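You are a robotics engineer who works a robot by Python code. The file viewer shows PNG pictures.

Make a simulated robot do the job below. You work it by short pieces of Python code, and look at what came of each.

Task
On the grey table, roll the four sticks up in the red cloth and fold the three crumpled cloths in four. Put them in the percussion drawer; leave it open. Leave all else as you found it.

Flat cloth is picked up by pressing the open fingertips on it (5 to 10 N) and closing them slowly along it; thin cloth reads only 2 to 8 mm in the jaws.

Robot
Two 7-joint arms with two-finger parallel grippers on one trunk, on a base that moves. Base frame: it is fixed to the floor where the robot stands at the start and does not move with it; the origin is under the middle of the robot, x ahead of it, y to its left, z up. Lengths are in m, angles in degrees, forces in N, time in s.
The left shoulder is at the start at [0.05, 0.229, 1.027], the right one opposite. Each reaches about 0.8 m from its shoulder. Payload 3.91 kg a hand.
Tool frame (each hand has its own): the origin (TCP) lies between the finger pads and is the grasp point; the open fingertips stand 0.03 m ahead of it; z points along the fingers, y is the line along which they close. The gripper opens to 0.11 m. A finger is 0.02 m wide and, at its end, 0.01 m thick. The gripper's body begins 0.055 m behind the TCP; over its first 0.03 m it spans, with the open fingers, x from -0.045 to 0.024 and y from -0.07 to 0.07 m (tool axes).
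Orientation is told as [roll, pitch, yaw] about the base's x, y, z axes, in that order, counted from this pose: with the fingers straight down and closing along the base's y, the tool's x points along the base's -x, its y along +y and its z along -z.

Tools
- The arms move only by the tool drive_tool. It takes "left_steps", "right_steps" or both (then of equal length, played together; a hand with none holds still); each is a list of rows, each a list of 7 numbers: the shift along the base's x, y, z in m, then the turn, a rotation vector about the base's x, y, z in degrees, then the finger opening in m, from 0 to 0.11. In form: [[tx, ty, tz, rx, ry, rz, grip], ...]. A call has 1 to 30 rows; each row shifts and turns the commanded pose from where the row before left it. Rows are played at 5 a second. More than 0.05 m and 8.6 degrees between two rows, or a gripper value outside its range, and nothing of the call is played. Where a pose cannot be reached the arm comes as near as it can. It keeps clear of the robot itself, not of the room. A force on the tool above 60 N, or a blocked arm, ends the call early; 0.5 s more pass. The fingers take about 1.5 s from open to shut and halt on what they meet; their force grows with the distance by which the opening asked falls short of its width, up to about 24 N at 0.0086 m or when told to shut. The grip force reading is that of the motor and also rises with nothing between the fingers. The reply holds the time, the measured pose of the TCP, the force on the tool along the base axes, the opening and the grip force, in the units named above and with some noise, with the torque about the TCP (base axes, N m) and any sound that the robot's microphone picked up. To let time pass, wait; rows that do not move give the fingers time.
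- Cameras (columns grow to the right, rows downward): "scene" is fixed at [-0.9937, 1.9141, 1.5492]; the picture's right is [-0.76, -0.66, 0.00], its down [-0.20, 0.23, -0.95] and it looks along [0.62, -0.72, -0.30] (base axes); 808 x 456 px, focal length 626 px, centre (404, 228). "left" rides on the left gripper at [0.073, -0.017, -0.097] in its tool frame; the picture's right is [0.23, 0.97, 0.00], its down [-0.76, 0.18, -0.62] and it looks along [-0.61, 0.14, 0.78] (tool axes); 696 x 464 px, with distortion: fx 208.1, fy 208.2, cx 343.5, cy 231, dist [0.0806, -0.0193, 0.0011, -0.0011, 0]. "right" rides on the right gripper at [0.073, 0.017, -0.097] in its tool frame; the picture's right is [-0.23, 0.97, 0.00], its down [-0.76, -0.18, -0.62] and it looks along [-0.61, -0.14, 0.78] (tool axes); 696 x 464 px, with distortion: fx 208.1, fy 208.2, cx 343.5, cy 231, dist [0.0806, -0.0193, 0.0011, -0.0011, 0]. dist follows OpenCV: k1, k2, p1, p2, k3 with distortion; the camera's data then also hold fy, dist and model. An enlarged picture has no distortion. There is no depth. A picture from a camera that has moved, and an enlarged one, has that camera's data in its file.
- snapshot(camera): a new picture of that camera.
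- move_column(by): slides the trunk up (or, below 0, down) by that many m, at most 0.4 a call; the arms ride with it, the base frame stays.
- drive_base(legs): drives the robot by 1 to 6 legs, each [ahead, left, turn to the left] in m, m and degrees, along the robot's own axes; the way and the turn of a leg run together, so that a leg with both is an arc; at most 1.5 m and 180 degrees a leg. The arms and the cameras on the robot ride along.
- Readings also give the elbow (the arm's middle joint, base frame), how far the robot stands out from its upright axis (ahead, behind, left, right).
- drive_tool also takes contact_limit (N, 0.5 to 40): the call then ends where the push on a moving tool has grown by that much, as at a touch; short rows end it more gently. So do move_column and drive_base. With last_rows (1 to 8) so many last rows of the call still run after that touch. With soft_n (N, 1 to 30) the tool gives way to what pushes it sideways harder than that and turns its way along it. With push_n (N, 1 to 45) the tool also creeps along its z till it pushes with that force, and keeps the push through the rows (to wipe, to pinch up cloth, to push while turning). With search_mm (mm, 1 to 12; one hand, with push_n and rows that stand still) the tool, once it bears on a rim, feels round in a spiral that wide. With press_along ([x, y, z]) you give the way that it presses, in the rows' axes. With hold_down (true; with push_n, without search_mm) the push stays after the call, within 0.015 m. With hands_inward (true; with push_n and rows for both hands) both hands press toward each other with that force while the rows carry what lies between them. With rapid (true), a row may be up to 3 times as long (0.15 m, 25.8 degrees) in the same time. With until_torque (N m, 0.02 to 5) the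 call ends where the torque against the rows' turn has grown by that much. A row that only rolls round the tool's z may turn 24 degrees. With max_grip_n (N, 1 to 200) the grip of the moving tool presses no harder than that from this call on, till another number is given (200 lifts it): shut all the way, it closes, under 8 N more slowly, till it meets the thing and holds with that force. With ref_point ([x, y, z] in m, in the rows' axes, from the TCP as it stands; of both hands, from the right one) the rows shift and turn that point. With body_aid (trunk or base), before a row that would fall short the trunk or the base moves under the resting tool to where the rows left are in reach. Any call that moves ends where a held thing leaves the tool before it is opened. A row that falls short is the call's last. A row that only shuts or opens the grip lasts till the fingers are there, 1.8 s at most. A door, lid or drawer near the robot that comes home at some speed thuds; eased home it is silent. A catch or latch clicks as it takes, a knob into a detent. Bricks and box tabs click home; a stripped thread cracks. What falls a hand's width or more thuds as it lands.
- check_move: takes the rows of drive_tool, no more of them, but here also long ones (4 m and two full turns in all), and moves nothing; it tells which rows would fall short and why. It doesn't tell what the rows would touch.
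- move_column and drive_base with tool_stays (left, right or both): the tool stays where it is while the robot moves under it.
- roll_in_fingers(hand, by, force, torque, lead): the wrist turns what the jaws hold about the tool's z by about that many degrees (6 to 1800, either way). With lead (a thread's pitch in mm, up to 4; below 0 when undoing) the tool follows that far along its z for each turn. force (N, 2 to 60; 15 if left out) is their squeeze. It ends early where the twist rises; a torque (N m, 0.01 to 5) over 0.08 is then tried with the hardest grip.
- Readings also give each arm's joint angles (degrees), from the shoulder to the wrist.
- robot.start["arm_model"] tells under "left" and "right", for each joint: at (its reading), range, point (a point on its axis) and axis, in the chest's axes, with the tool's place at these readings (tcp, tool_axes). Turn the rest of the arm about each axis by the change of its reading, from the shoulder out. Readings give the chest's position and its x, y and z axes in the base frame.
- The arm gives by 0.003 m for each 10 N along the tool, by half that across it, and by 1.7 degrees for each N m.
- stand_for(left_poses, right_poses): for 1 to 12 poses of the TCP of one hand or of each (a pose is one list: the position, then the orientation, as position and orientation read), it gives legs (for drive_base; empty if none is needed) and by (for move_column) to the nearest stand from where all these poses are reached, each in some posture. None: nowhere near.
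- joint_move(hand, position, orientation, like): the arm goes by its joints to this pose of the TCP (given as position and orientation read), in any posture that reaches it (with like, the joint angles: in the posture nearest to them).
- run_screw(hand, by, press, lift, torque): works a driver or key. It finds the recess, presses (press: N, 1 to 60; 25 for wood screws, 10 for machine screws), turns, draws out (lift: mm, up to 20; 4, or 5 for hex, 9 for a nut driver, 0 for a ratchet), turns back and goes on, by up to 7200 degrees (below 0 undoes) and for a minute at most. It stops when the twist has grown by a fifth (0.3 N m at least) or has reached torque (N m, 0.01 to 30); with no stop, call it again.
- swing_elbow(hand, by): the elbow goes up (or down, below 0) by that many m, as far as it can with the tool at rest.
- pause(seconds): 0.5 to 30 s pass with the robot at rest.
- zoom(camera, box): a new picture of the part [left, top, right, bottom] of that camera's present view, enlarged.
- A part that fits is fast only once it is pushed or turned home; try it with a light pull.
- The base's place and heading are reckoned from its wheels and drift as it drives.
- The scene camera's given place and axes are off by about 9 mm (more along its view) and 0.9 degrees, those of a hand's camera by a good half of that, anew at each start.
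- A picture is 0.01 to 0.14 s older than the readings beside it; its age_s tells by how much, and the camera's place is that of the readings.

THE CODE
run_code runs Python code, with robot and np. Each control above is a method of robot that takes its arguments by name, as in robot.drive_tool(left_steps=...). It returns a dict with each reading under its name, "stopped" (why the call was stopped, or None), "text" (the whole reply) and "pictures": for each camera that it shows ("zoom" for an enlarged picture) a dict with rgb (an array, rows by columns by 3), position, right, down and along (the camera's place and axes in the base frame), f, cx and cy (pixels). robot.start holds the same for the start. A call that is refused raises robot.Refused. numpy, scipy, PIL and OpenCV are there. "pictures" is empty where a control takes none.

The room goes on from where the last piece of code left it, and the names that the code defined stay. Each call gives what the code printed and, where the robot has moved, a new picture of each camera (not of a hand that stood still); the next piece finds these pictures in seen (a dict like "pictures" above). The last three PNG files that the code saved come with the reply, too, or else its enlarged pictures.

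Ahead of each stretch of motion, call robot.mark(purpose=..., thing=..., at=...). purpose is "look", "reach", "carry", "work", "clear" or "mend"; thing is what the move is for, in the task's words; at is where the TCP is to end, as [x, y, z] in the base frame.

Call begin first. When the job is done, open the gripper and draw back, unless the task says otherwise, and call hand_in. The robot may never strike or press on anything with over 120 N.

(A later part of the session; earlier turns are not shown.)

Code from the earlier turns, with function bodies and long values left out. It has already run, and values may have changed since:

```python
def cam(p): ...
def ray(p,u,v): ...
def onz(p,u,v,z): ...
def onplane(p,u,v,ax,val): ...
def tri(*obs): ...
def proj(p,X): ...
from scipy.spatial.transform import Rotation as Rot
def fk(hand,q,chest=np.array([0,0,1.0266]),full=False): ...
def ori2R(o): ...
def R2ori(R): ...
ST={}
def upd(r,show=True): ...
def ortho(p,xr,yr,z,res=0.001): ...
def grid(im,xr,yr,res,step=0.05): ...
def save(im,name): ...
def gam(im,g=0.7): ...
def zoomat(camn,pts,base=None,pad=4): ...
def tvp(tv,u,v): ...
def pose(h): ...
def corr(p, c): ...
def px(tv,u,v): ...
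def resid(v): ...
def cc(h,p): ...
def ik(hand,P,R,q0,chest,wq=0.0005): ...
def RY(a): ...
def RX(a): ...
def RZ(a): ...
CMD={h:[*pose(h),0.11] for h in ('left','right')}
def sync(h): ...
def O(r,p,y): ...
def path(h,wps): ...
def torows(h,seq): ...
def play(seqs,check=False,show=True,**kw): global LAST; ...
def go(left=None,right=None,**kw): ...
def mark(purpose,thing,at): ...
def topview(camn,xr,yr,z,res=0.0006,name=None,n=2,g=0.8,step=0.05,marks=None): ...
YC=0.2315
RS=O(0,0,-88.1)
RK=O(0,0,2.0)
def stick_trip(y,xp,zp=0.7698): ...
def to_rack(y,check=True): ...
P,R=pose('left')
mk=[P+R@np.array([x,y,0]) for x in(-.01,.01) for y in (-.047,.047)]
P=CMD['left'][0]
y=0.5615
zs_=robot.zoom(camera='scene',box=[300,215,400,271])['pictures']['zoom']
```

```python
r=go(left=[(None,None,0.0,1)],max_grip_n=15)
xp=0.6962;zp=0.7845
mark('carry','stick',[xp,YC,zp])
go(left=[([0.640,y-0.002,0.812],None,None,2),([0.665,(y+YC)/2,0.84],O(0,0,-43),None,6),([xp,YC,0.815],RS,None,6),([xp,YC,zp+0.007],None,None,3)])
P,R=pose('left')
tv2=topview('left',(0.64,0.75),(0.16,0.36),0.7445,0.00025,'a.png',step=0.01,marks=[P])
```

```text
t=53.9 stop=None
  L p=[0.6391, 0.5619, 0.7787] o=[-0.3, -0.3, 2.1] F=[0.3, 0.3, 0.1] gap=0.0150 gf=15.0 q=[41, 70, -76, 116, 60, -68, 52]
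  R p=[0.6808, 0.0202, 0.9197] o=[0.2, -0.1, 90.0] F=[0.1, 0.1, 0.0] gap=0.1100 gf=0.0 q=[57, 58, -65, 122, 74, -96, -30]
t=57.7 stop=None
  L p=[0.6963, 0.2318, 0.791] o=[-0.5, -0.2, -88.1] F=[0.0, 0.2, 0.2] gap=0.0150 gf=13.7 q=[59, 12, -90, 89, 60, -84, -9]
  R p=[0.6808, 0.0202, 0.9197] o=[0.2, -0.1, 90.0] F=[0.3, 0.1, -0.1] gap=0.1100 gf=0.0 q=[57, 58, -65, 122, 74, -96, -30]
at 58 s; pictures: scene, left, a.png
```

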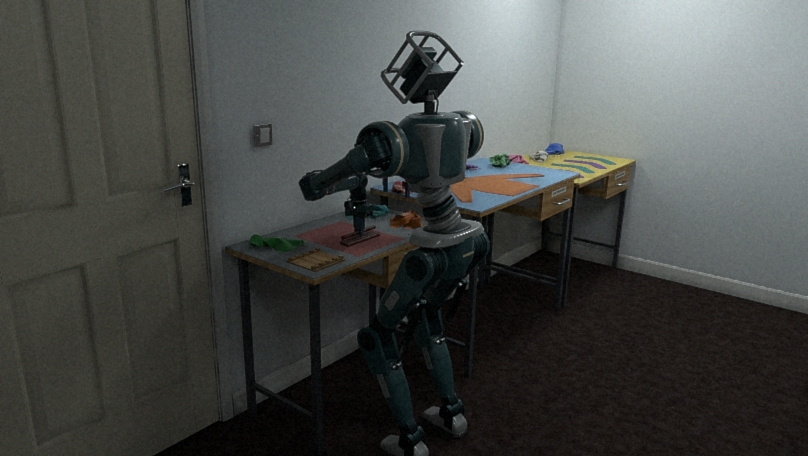

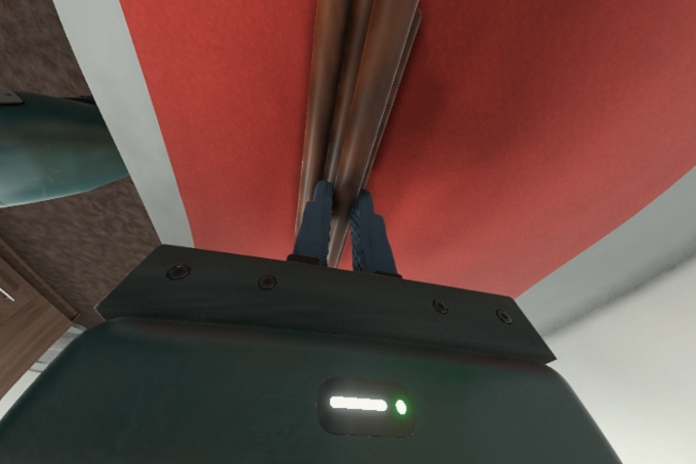

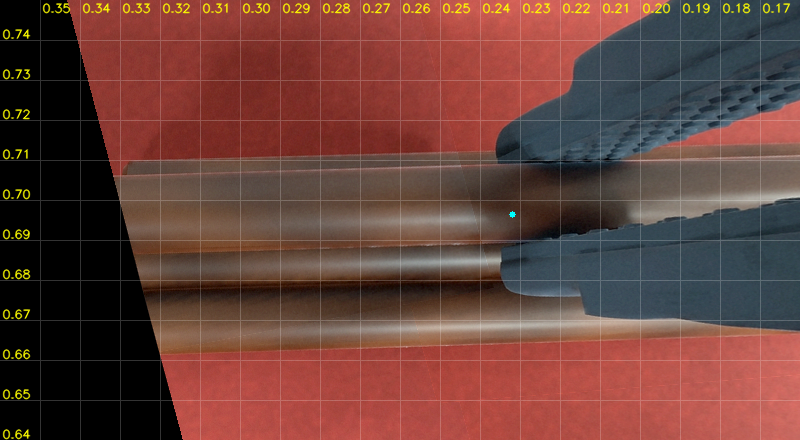

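```python
r=go(left=[([0.6963,YC,0.7852],None,None,3)],contact_limit=1.0)
mark('clear','stick',[0.696,YC,0.81])
r=go(left=[(None,None,0.021,1)])
zs_=robot.zoom(camera='scene',box=[310,215,400,266])['pictures']['zoom'];save(gam(zs_['rgb'],0.6),'sc.png')
```

```text
t=58.6 stop=None
  L p=[0.6965, 0.232, 0.7851] o=[-0.5, -0.1, -88.0] F=[0.1, 0.2, 0.2] gap=0.0150 gf=14.7 q=[59, 11, -90, 89, 60, -84, -9]
  R p=[0.6808, 0.0202, 0.9197] o=[0.2, -0.1, 90.0] F=[0.2, 0.2, 0.0] gap=0.1100 gf=0.2 q=[57, 58, -65, 122, 74, -96, -30]
t=59.2 stop=None
  L p=[0.6964, 0.2319, 0.7851] o=[-0.5, -0.2, -88.1] F=[0.2, 0.1, 0.6] gap=0.0210 gf=0.1 q=[59, 11, -90, 89, 60, -84, -9]
  R p=[0.6808, 0.0202, 0.9197] o=[0.2, -0.1, 90.0] F=[0.2, 0.1, -0.1] gap=0.1100 gf=0.1 q=[57, 58, -65, 122, 74, -96, -30]
at 59 s; pictures: scene, left, sc.png
```

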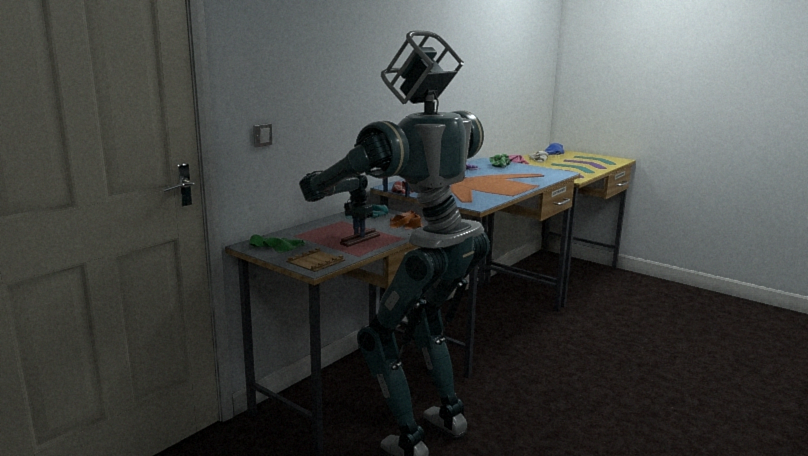

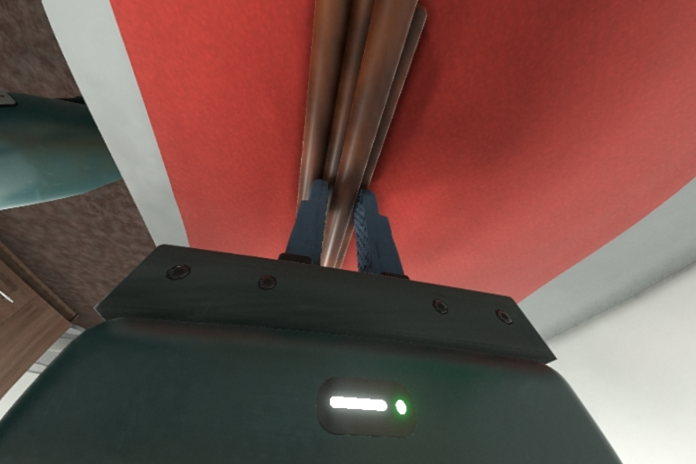

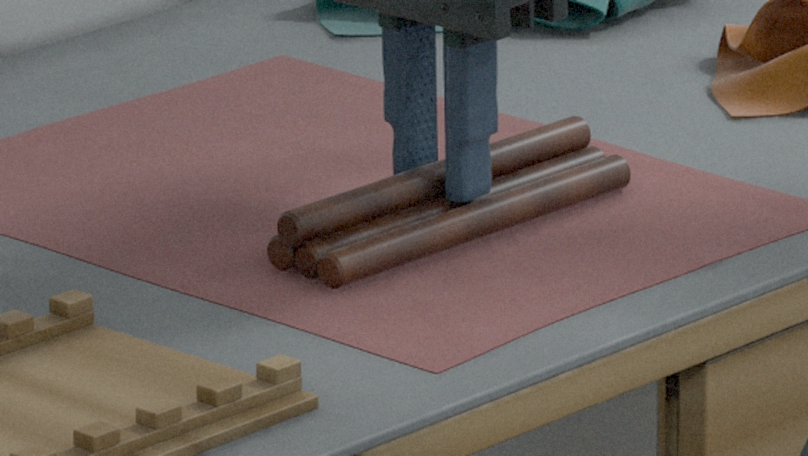

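```python
RL=O(0,0,-88.1);RR=O(0,0,91.9)
YL,YR=YC+0.07,YC-0.07
mark('reach','red cloth',[0.588,YL,0.765])
wl=[([0.696,YC,0.812],None,None,2),([0.63,0.285,0.825],RL,0.03,4),([0.588,YL-0.003,0.79],None,0.032,4)]
wr=[([0.672,0.035,0.905],None,0.095,2),([0.615,0.125,0.84],RR,0.055,4),([0.592,YR-0.003,0.79],None,0.032,4)]
go(left=wl,right=wr,check=True)
r=go(left=wl,right=wr)
def fmarks(h,g=None):
    P,R=pose(h);g=ST[h+'_finger_gap'] if g is None else g
    return [P+R@np.array([x,s*(g/2+t),0.03]) for x in(-.01,.01) for s in (-1,1) for t in (0,0.01)]
a=topview('left',(0.52,0.74),(0.18,0.40),0.735,0.0004,None,step=0.01*2,marks=fmarks('left'))
b=topview('right',(0.52,0.74),(0.06,0.28),0.735,0.0004,None,step=0.01*2,marks=fmarks('right'))
save(np.hstack([a['out'][:549],b['out'][:549]]),'a.png')
```

```text
left rows 10 max step 0.028 0.0
right rows 10 max step 0.037 0.5
every row is in reach
t=61.7 stop=None
  L p=[0.5875, 0.2994, 0.7902] o=[-0.2, -0.3, -88.1] F=[-0.1, 0.2, -0.1] gap=0.0310 gf=0.1 q=[54, 26, -95, 118, 52, -87, 6]
  R p=[0.592, 0.1587, 0.79] o=[0.2, 0.1, 91.8] F=[0.1, 0.1, 0.1] gap=0.0316 gf=0.0 q=[42, 34, -82, 121, 46, -92, -9]
at 62 s; pictures: scene, right, left, a.png
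```

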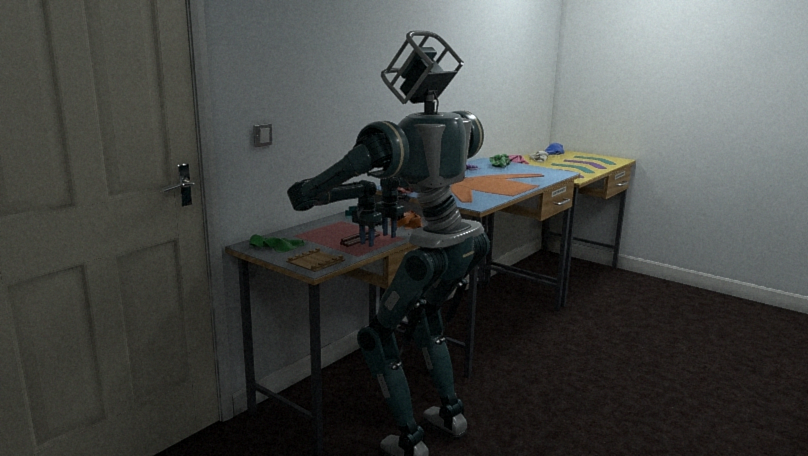

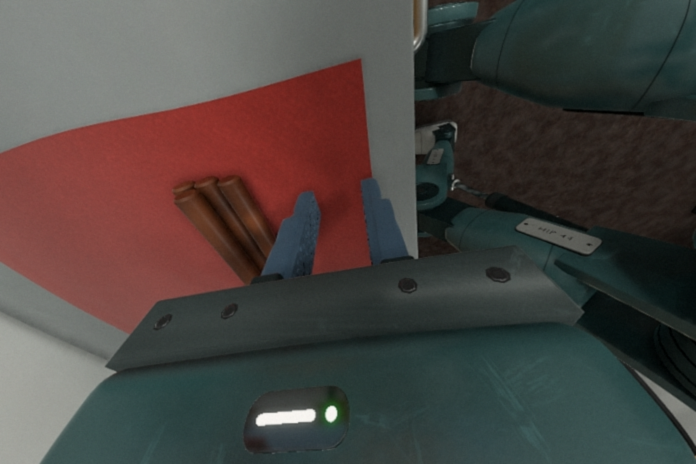

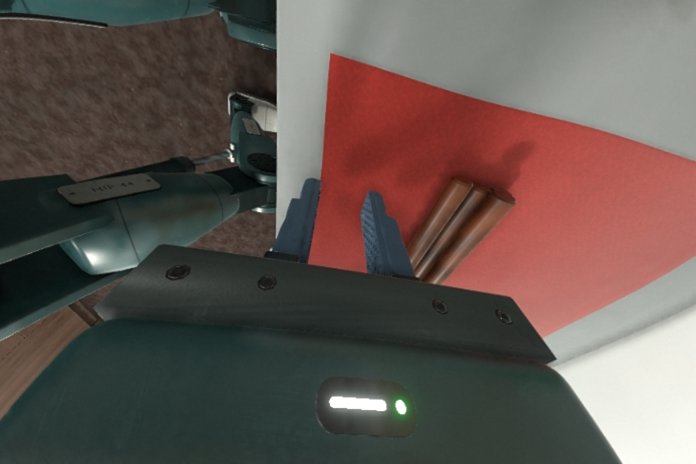

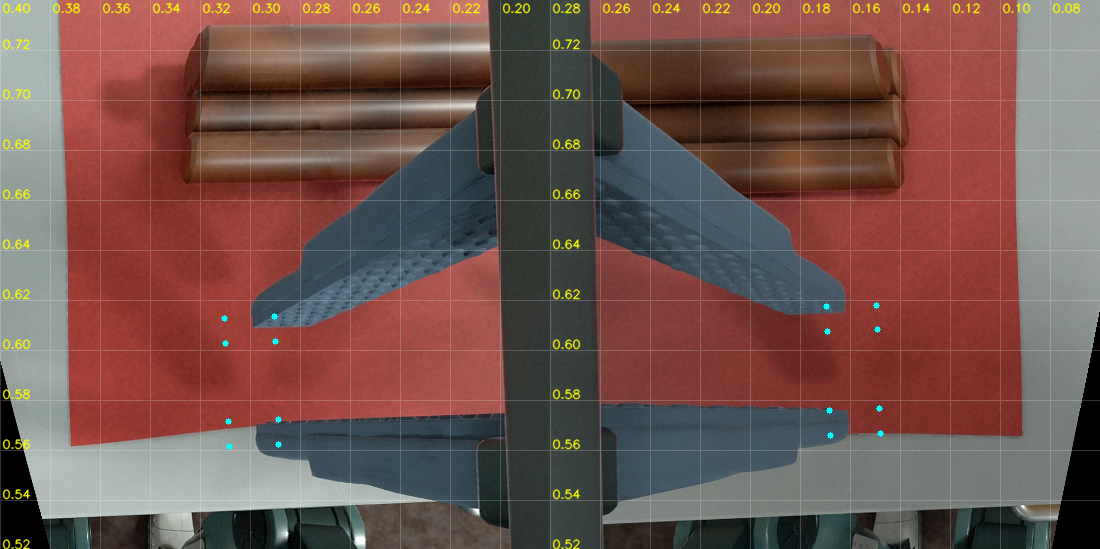

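```python
mark('reach','red cloth',[0.5925,0.2995,0.765])
r=go(left=[([0.5925,0.2995,0.769],None,None,3)],right=[([0.5895,0.164,0.769],None,None,3)],max_grip_n=200)
r=go(left=[(None,None,None,3)],right=[(None,None,None,3)],push_n=6)
```

```text
t=62.7 stop=None
  L p=[0.592, 0.2992, 0.7696] o=[-0.1, -0.3, -88.1] F=[0.8, 0.3, 3.9] gap=0.0310 gf=0.3 q=[53, 26, -96, 114, 50, -84, 4]
  R p=[0.5902, 0.1636, 0.7701] o=[0.2, 0.0, 91.9] F=[0.5, -0.7, 4.2] gap=0.0315 gf=0.0 q=[41, 33, -84, 118, 44, -90, -10]
t=63.5 stop=None
  L p=[0.5921, 0.2992, 0.7696] o=[0.0, -0.3, -88.1] F=[0.0, 0.8, 6.4] gap=0.0310 gf=0.0 q=[53, 26, -96, 114, 50, -84, 4]
  R p=[0.5902, 0.1638, 0.77] o=[0.2, 0.0, 91.9] F=[0.5, -1.2, 6.1] gap=0.0315 gf=0.0 q=[41, 33, -84, 118, 44, -90, -10]
at 64 s; pictures: scene, right, left
```

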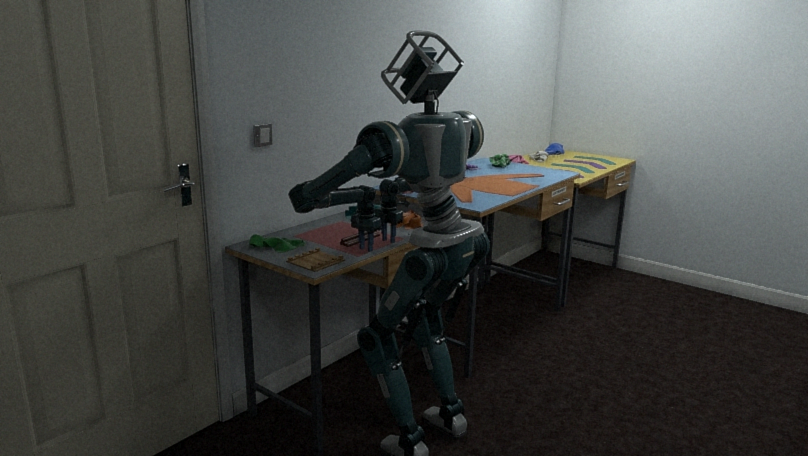

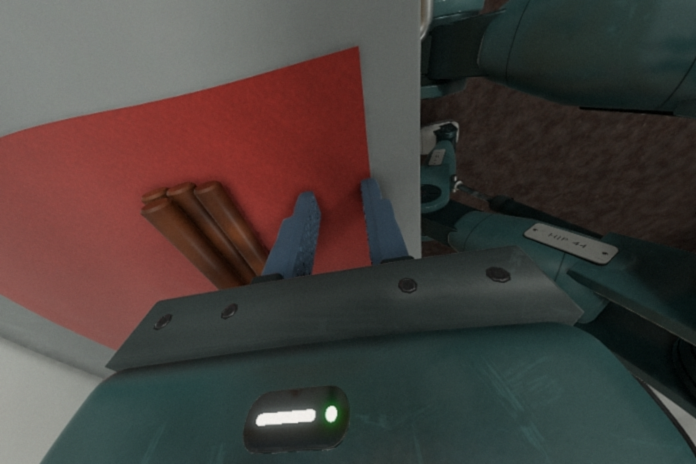

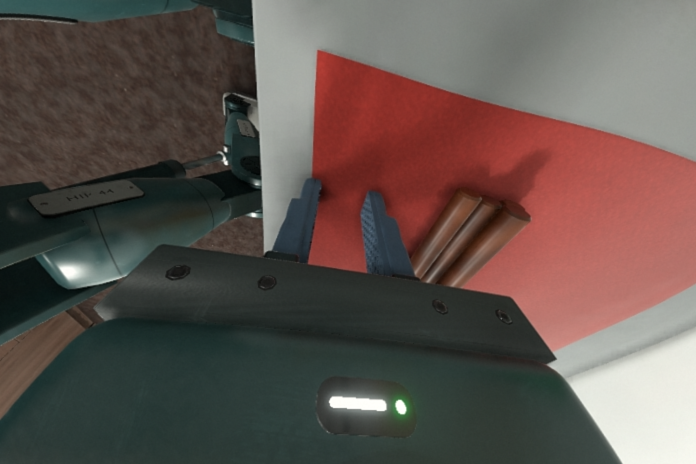

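```python
for h in ('left','right'): sync(h)
pl,pr=CMD['left'][0],CMD['right'][0];d=np.array([0.013,0.0004,0])
r=go(left=[(pl+d,None,0.003,7),(None,None,0.0,2)],right=[(pr+d,None,0.003,7),(None,None,0.0,2)],push_n=6)
def hz(h,box=None,name=None,g=0.7):
    z=robot.zoom(camera=h,box=box or [220,90,480,264])['pictures']['zoom']
    if name: save(gam(z['rgb'],g),name)
    return z
save(np.hstack([gam(hz('left')['rgb']),gam(hz('right')['rgb'])]),'a.png')
zs_=robot.zoom(camera='scene',box=[320,210,420,266])['pictures']['zoom'];save(gam(zs_['rgb'],0.6),'sc.png')
```

```text
t=65.9 stop=None
  L p=[0.6042, 0.2999, 0.7695] o=[-0.1, -0.2, -87.8] F=[-1.2, -0.2, 5.3] gap=0.0070 gf=15.3 q=[53, 26, -96, 112, 51, -84, 2]
  R p=[0.6024, 0.1651, 0.7701] o=[0.1, -0.1, 92.0] F=[-1.0, -0.3, 5.5] gap=0.0072 gf=15.7 q=[42, 33, -83, 116, 45, -89, -11]
at 66 s; pictures: scene, right, left, a.png, sc.png
```

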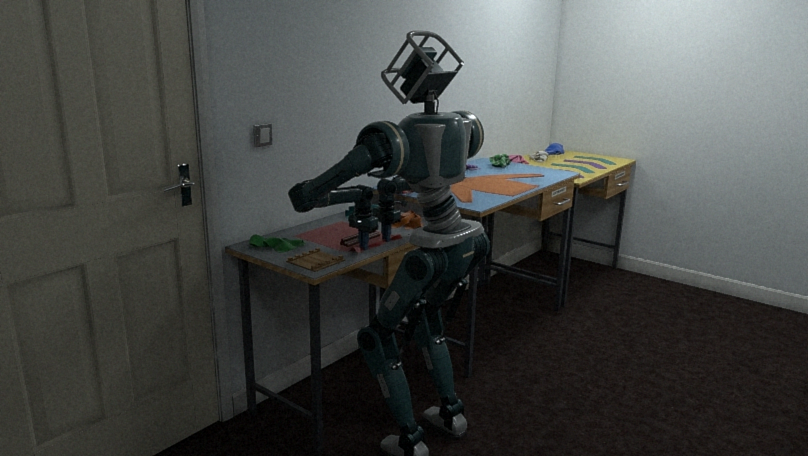

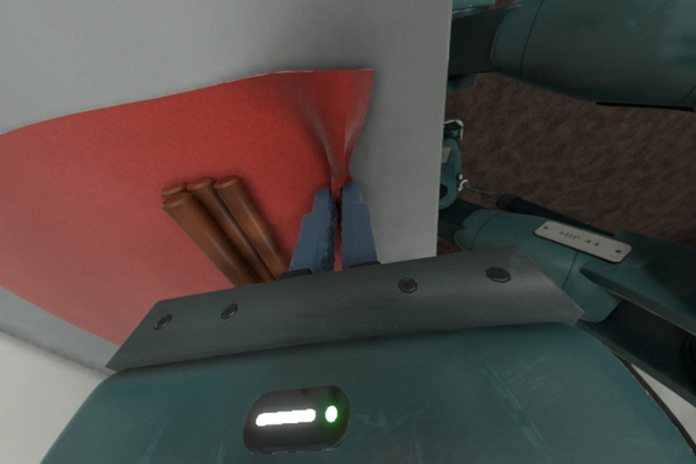

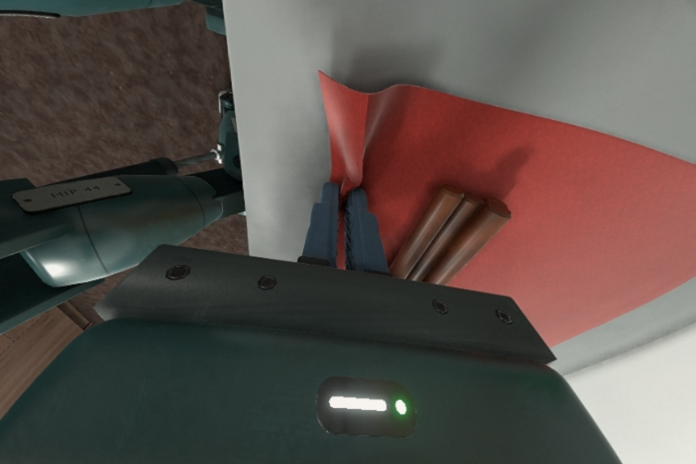

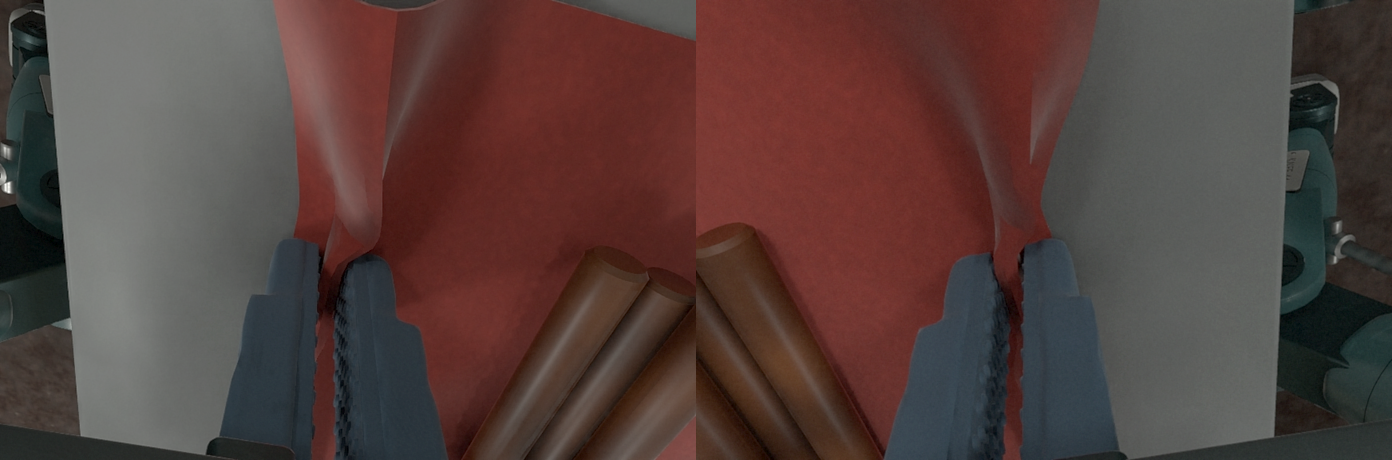

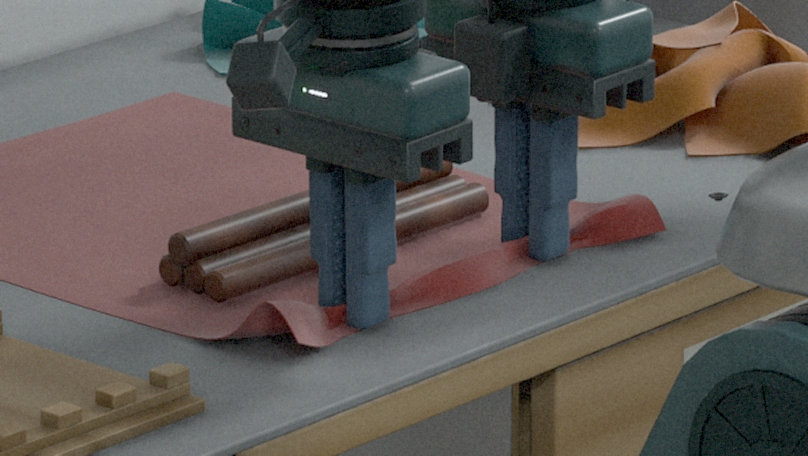

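```python
AX=RZ(1.9)@np.array([0,1,0.])   # sticks' axis
def TL(h,th): return Rot.from_rotvec(AX*np.radians(th)).as_matrix()@(RL if h=='left' else RR)
def tipwp(h,x,y,z,th,g,n,e=0.03):
    R=TL(h,th);return (np.array([x,y,z])-R@np.array([0,0,e]),R,g,n)
for h in ('left','right'): sync(h)
arc=[(0.611,0.755,2,2),(0.621,0.768,5,2),(0.640,0.786,11,2),(0.6635,0.793,19,2),(0.686,0.788,27,2),(0.700,0.779,35,3)]
wl=[tipwp('left',x,0.30+(x-0.604)*0.033,z,th,None,n) for x,z,th,n in arc]
wr=[tipwp('right',x-0.001,0.165+(x-0.604)*0.033,z,th,None,n) for x,z,th,n in arc]
go(left=wl,right=wr,check=True)
mark('work','red cloth',wl[-1][0])
r=go(left=wl,right=wr)
def both(name='a.png',box=None): save(np.hstack([gam(hz('left',box)['rgb']),gam(hz('right',box)['rgb'])]),name)
def sc(box=[315,205,415,261],name='sc.png'):
    z=robot.zoom(camera='scene',box=box)['pictures']['zoom'];save(gam(z['rgb'],0.6),name);return cc('scene',z)
both(box=[160,0,540,264]);zs_=sc()
```

```text
left rows 13 max step 0.015 4.0
right rows 13 max step 0.015 4.0
every row is in reach
t=68.9 stop=None
  L p=[0.7185, 0.3042, 0.8017] o=[-35.1, 0.0, -88.3] F=[-0.1, -0.1, 0.2] gap=0.0062 gf=13.5 q=[60, 12, -82, 62, 91, -100, -38]
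  R p=[0.7164, 0.1678, 0.8015] o=[34.9, 0.2, 91.8] F=[-0.8, -0.3, -0.4] gap=0.0072 gf=15.4 q=[57, 15, -76, 65, 85, -105, -42]
  off left [ 1.3  0.5 -1.9] 0.2
  off right [ 0.2 -0.9 -2.1] 0.2
at 69 s; pictures: scene, right, left, a.png, sc.png
```

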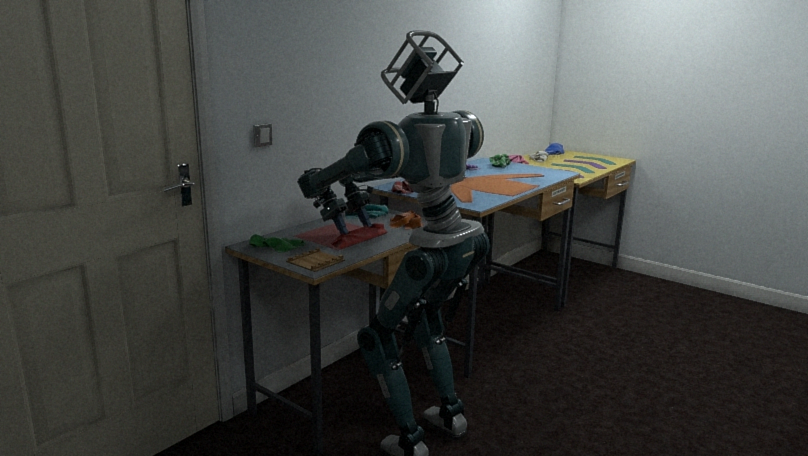

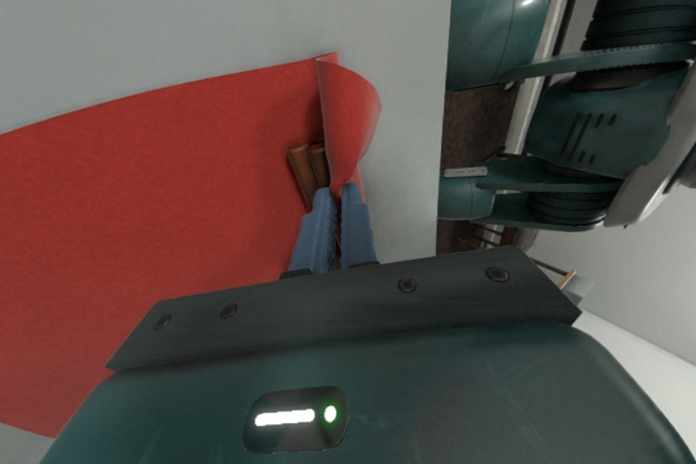

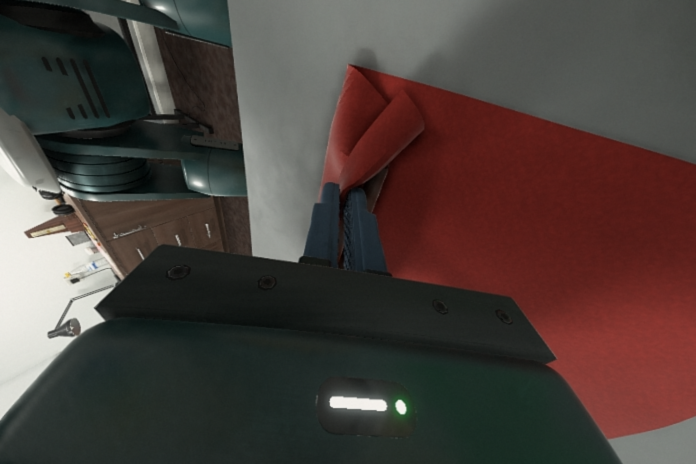

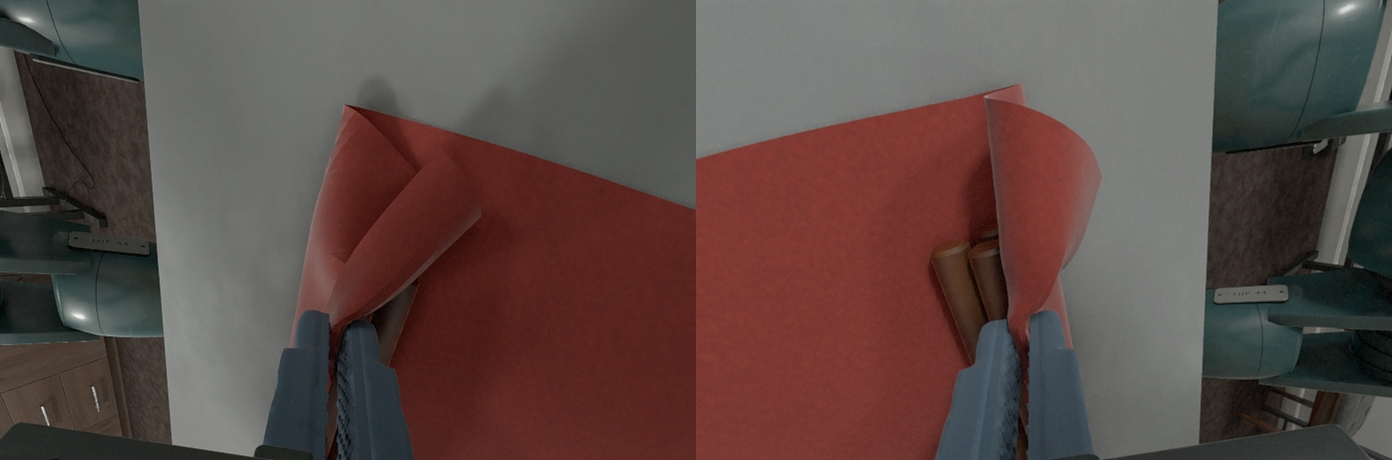

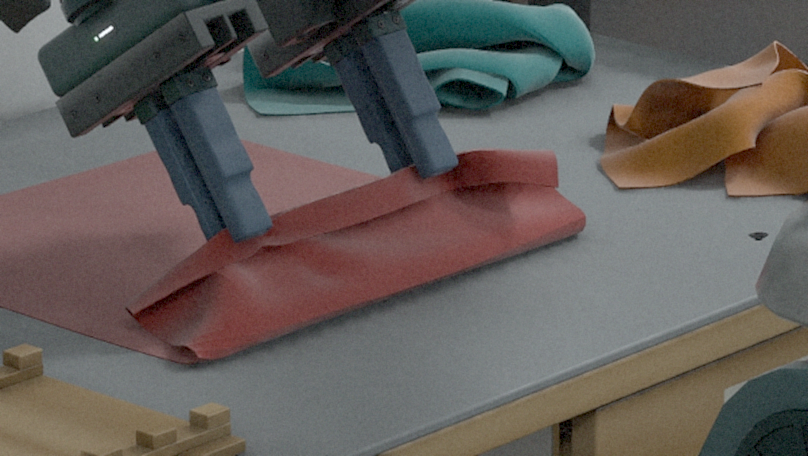

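```python
for h in ('left','right'): sync(h)
for uv in [(205,361),(300,331),(400,299),(500,266),(583,236)]: print(onz(zs_,*uv,0.739))
a=topview('left',(0.60,0.80),(0.22,0.42),0.75,0.0004,None,step=0.02,marks=fmarks('left'))
b=topview('right',(0.60,0.80),(0.05,0.25),0.75,0.0004,None,step=0.02,marks=fmarks('right'))
save(np.hstack([a['out'][:499],b['out'][:499]]),'a.png')
zs_=sc([322,222,392,262])
```

```text
[0.6524 0.3684 0.739 ]
[0.6505 0.3076 0.739 ]
[0.6489 0.2408 0.739 ]
[0.6483 0.1702 0.739 ]
[0.6506 0.1062 0.739 ]
at 69 s; pictures: a.png, sc.png
```

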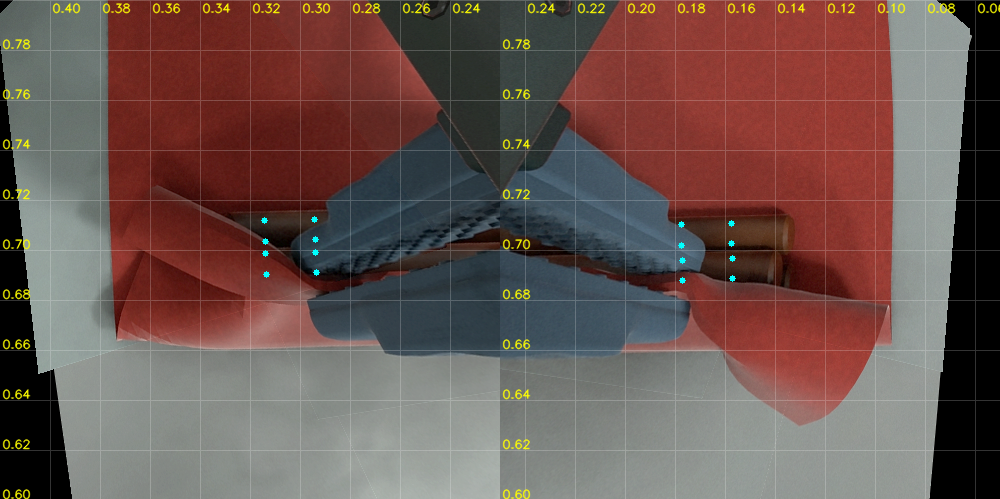

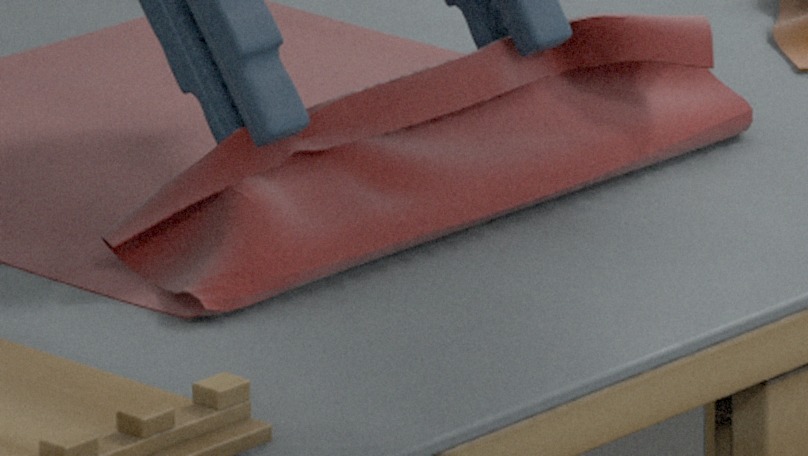

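```python
wl=[tipwp('left',0.707,0.304,0.775,37,None,2),tipwp('left',0.707,0.304,0.777,37,0.022,3),tipwp('left',0.735,0.305,0.772,25,0.024,5)]
wr=[tipwp('right',0.706,0.168,0.775,37,None,2)]
mark('work','red cloth',wl[-1][0])
r=go(left=wl,right=wr)
both(box=[160,0,540,264]);zs_=sc([322,215,402,260])
```

```text
t=71.5 stop=None
  L p=[0.7472, 0.3058, 0.7991] o=[-25.2, -0.2, -88.2] F=[0.2, -0.3, 0.1] gap=0.0222 gf=0.0 q=[62, 13, -82, 64, 85, -94, -38]
  R p=[0.7235, 0.169, 0.7989] o=[36.7, 0.0, 91.7] F=[-0.7, -0.6, -0.4] gap=0.0072 gf=15.0 q=[58, 12, -76, 60, 85, -106, -45]
at 72 s; pictures: scene, right, left, a.png, sc.png
```

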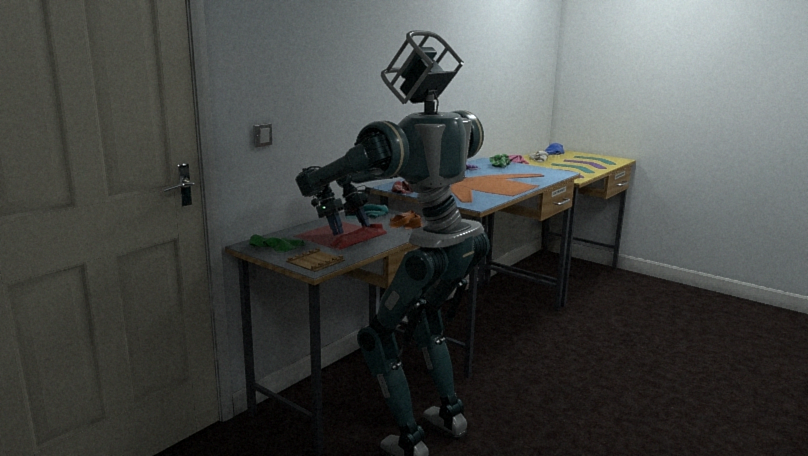

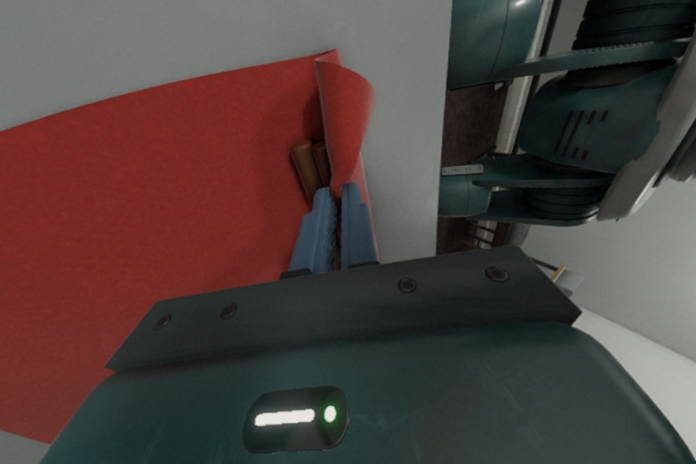

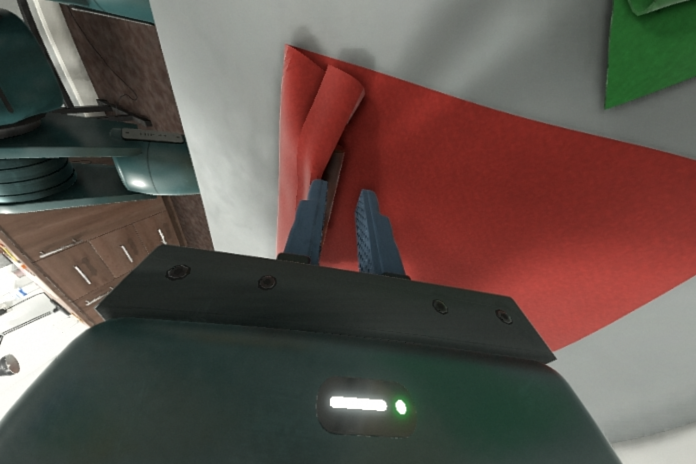

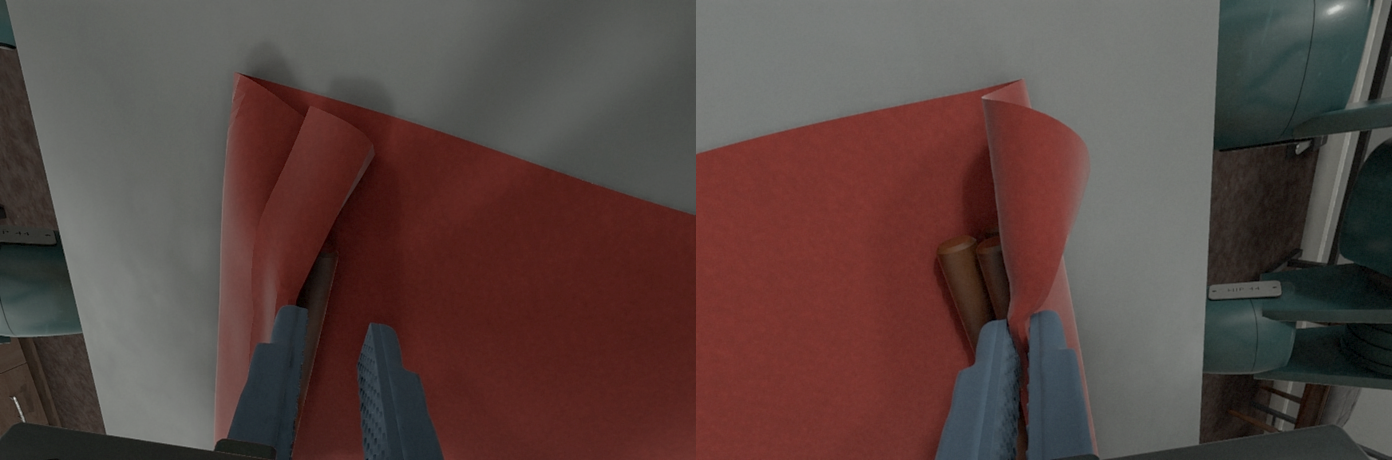

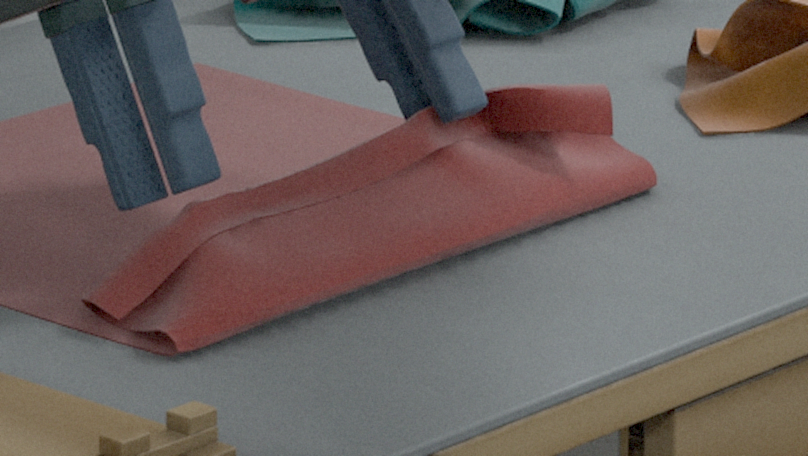

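```python
wl=[tipwp('left',0.715,0.303,0.792,14,0.06,3),tipwp('left',0.687,0.301,0.785,0,0.078,3),tipwp('left',0.687,0.300,0.7432,0,0.076,4)]
mark('reach','sticks in the red cloth',wl[-1][0])
r=go(left=wl)
both(box=[160,0,540,264]);zs_=sc([322,215,402,260])
```

```text
t=74.0 stop=None
  L p=[0.6871, 0.3, 0.7725] o=[0.1, -0.1, -88.4] F=[0.1, -0.1, 0.0] gap=0.0778 gf=0.2 q=[58, 24, -92, 98, 59, -80, -10]
  R p=[0.7235, 0.169, 0.7989] o=[36.7, 0.0, 91.7] F=[-0.7, -0.6, -0.2] gap=0.0072 gf=14.5 q=[58, 12, -76, 60, 85, -106, -44]
at 74 s; pictures: scene, left, a.png, sc.png
```

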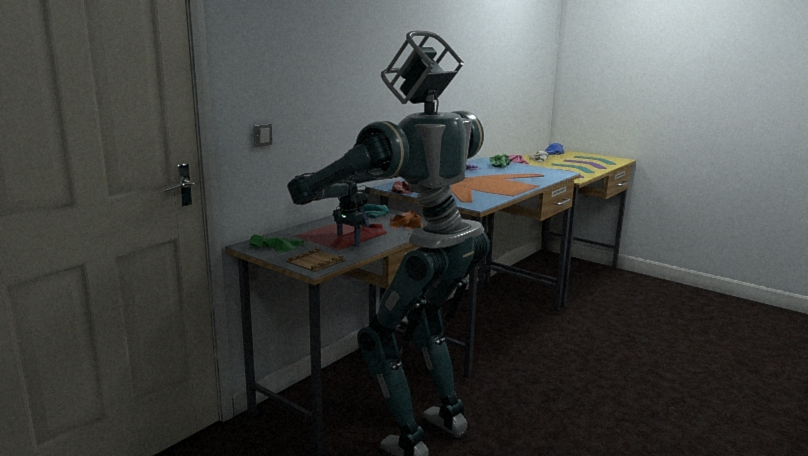

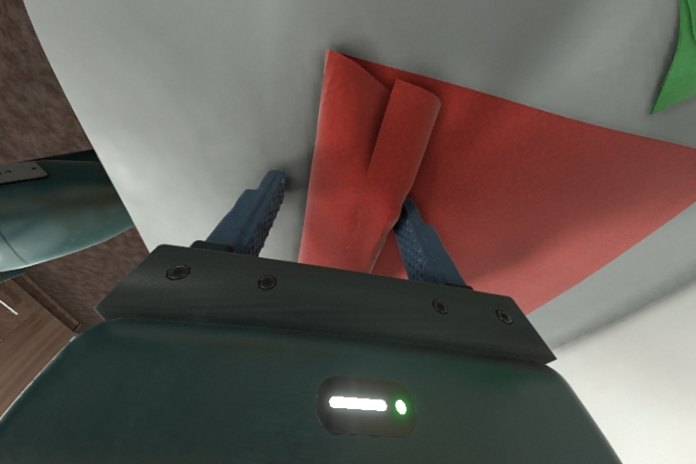

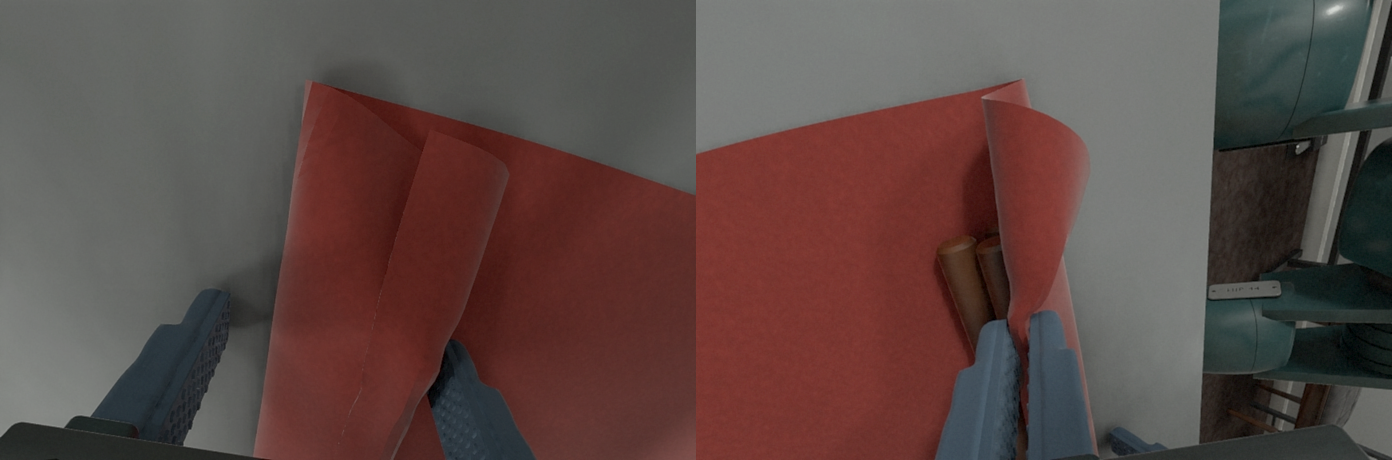

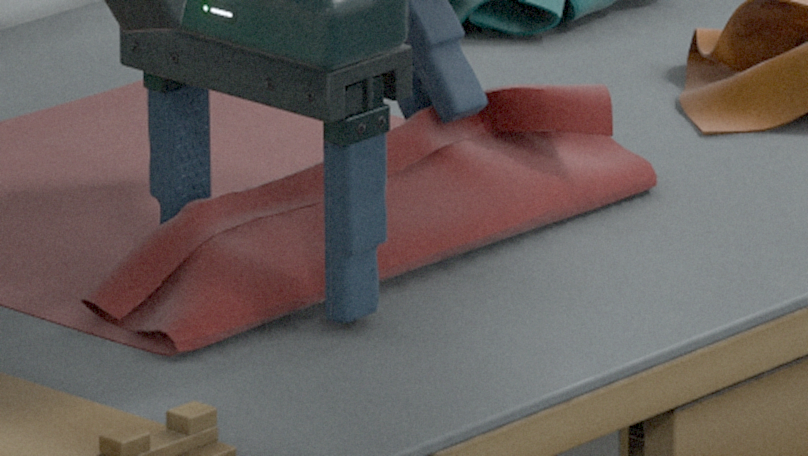

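```python
mark('work','sticks in the red cloth',CMD['left'][0])
r=go(left=[(None,None,0.056,3),(None,None,0.03,3),(None,None,None,1)],max_grip_n=8)
wr=[tipwp('right',0.709,0.168,0.776,37,0.018,3),tipwp('right',0.722,0.168,0.771,25,0.02,4),tipwp('right',0.738,0.168,0.768,15,0.022,3)]
mark('work','red cloth',wr[-1][0])
r=go(right=wr)
both(box=[160,0,540,264]);zs_=sc([322,215,402,260])
```

```text
t=77.9 stop=None
  L p=[0.6871, 0.3, 0.773] o=[0.0, 0.1, -88.2] F=[0.2, 0.0, -0.1] gap=0.0330 gf=6.8 q=[58, 23, -92, 98, 59, -80, -10]
  R p=[0.7235, 0.169, 0.7988] o=[36.7, 0.0, 91.7] F=[-0.7, -0.4, -0.3] gap=0.0072 gf=15.2 q=[58, 12, -76, 60, 85, -106, -44]
t=80.3 stop=None
  L p=[0.6871, 0.3, 0.773] o=[0.0, 0.1, -88.3] F=[0.1, 0.0, 0.0] gap=0.0330 gf=7.1 q=[58, 23, -92, 98, 59, -80, -10]
  R p=[0.7464, 0.1684, 0.7965] o=[14.8, -0.1, 91.9] F=[-0.1, 0.0, -0.3] gap=0.0215 gf=0.1 q=[57, 20, -77, 78, 72, -93, -37]
at 80 s; pictures: scene, right, left, a.png, sc.png
```

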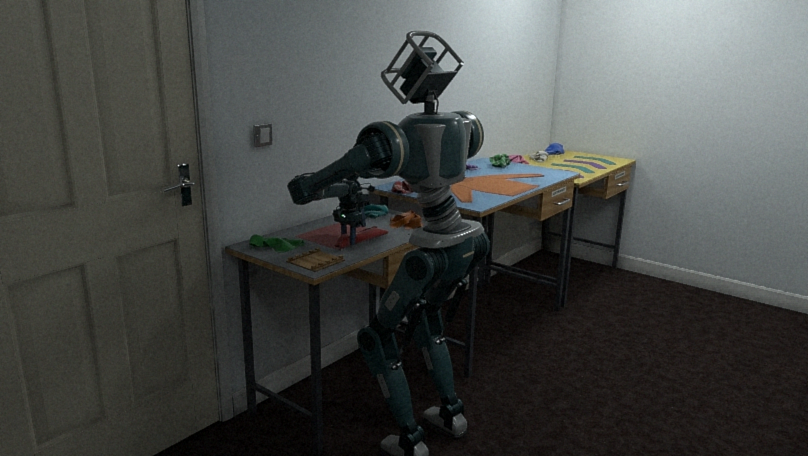

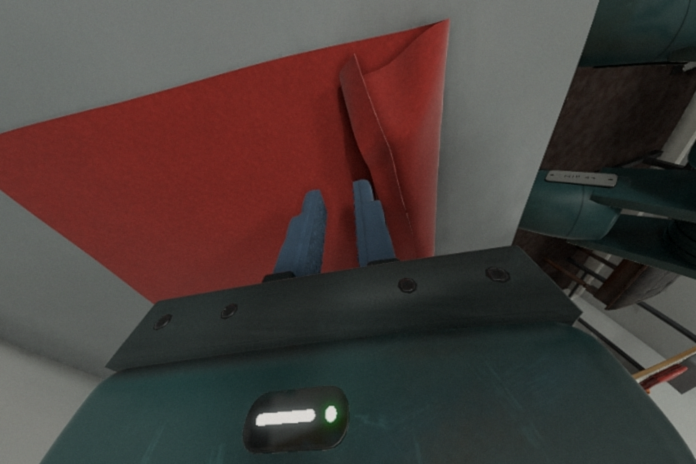

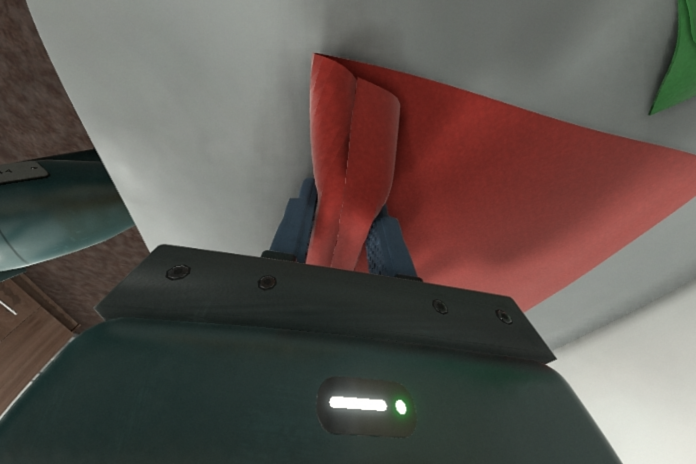

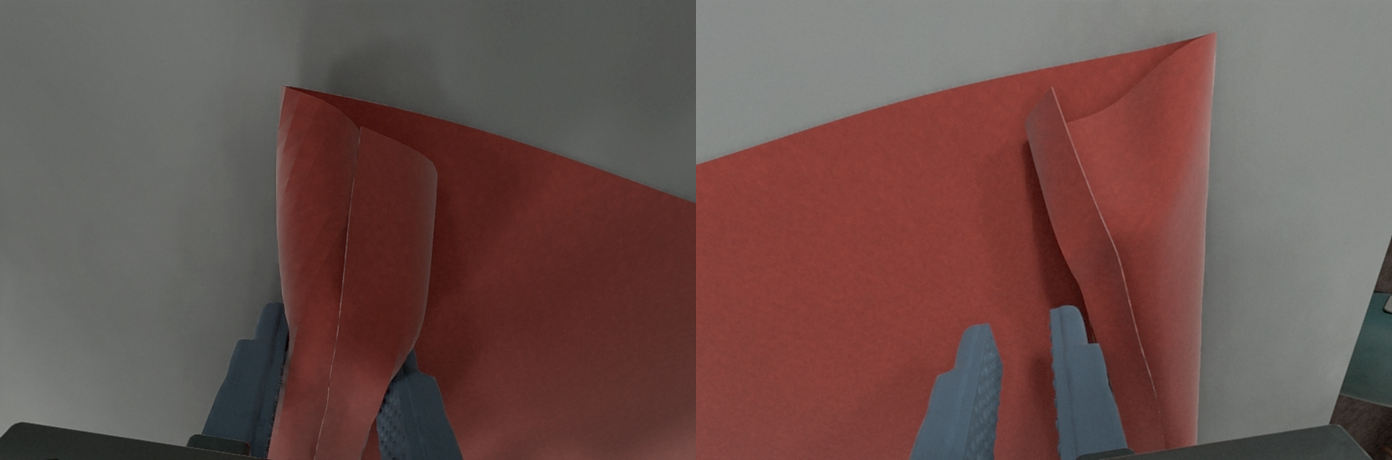

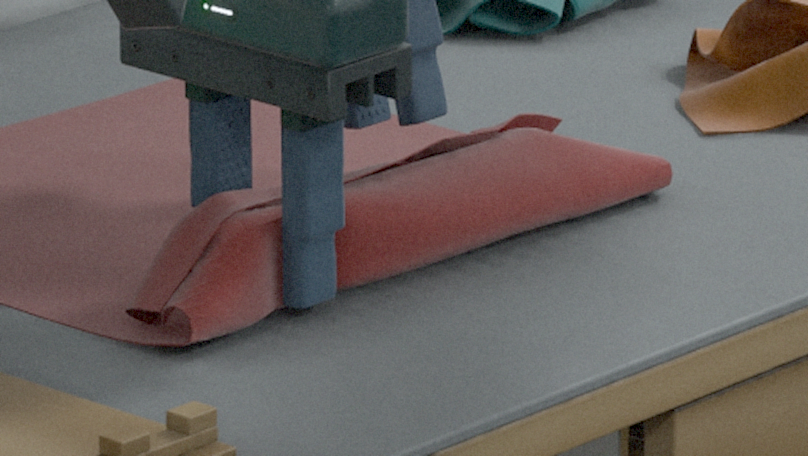

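```python
wr=[tipwp('right',0.722,0.167,0.795,8,0.06,3),tipwp('right',0.690,0.165,0.79,0,0.08,3),tipwp('right',0.6875,0.165,0.7435,0,0.078,4)]
mark('reach','sticks in the red cloth',wr[-1][0])
r=go(right=wr,show=False)
b=topview('right',(0.60,0.80),(0.05,0.25),0.75,0.0004,'b.png',step=0.02,marks=fmarks('right'))
zs_=sc([322,215,402,260])
```

```text
at 83 s; pictures: scene, right, b.png, sc.png
```

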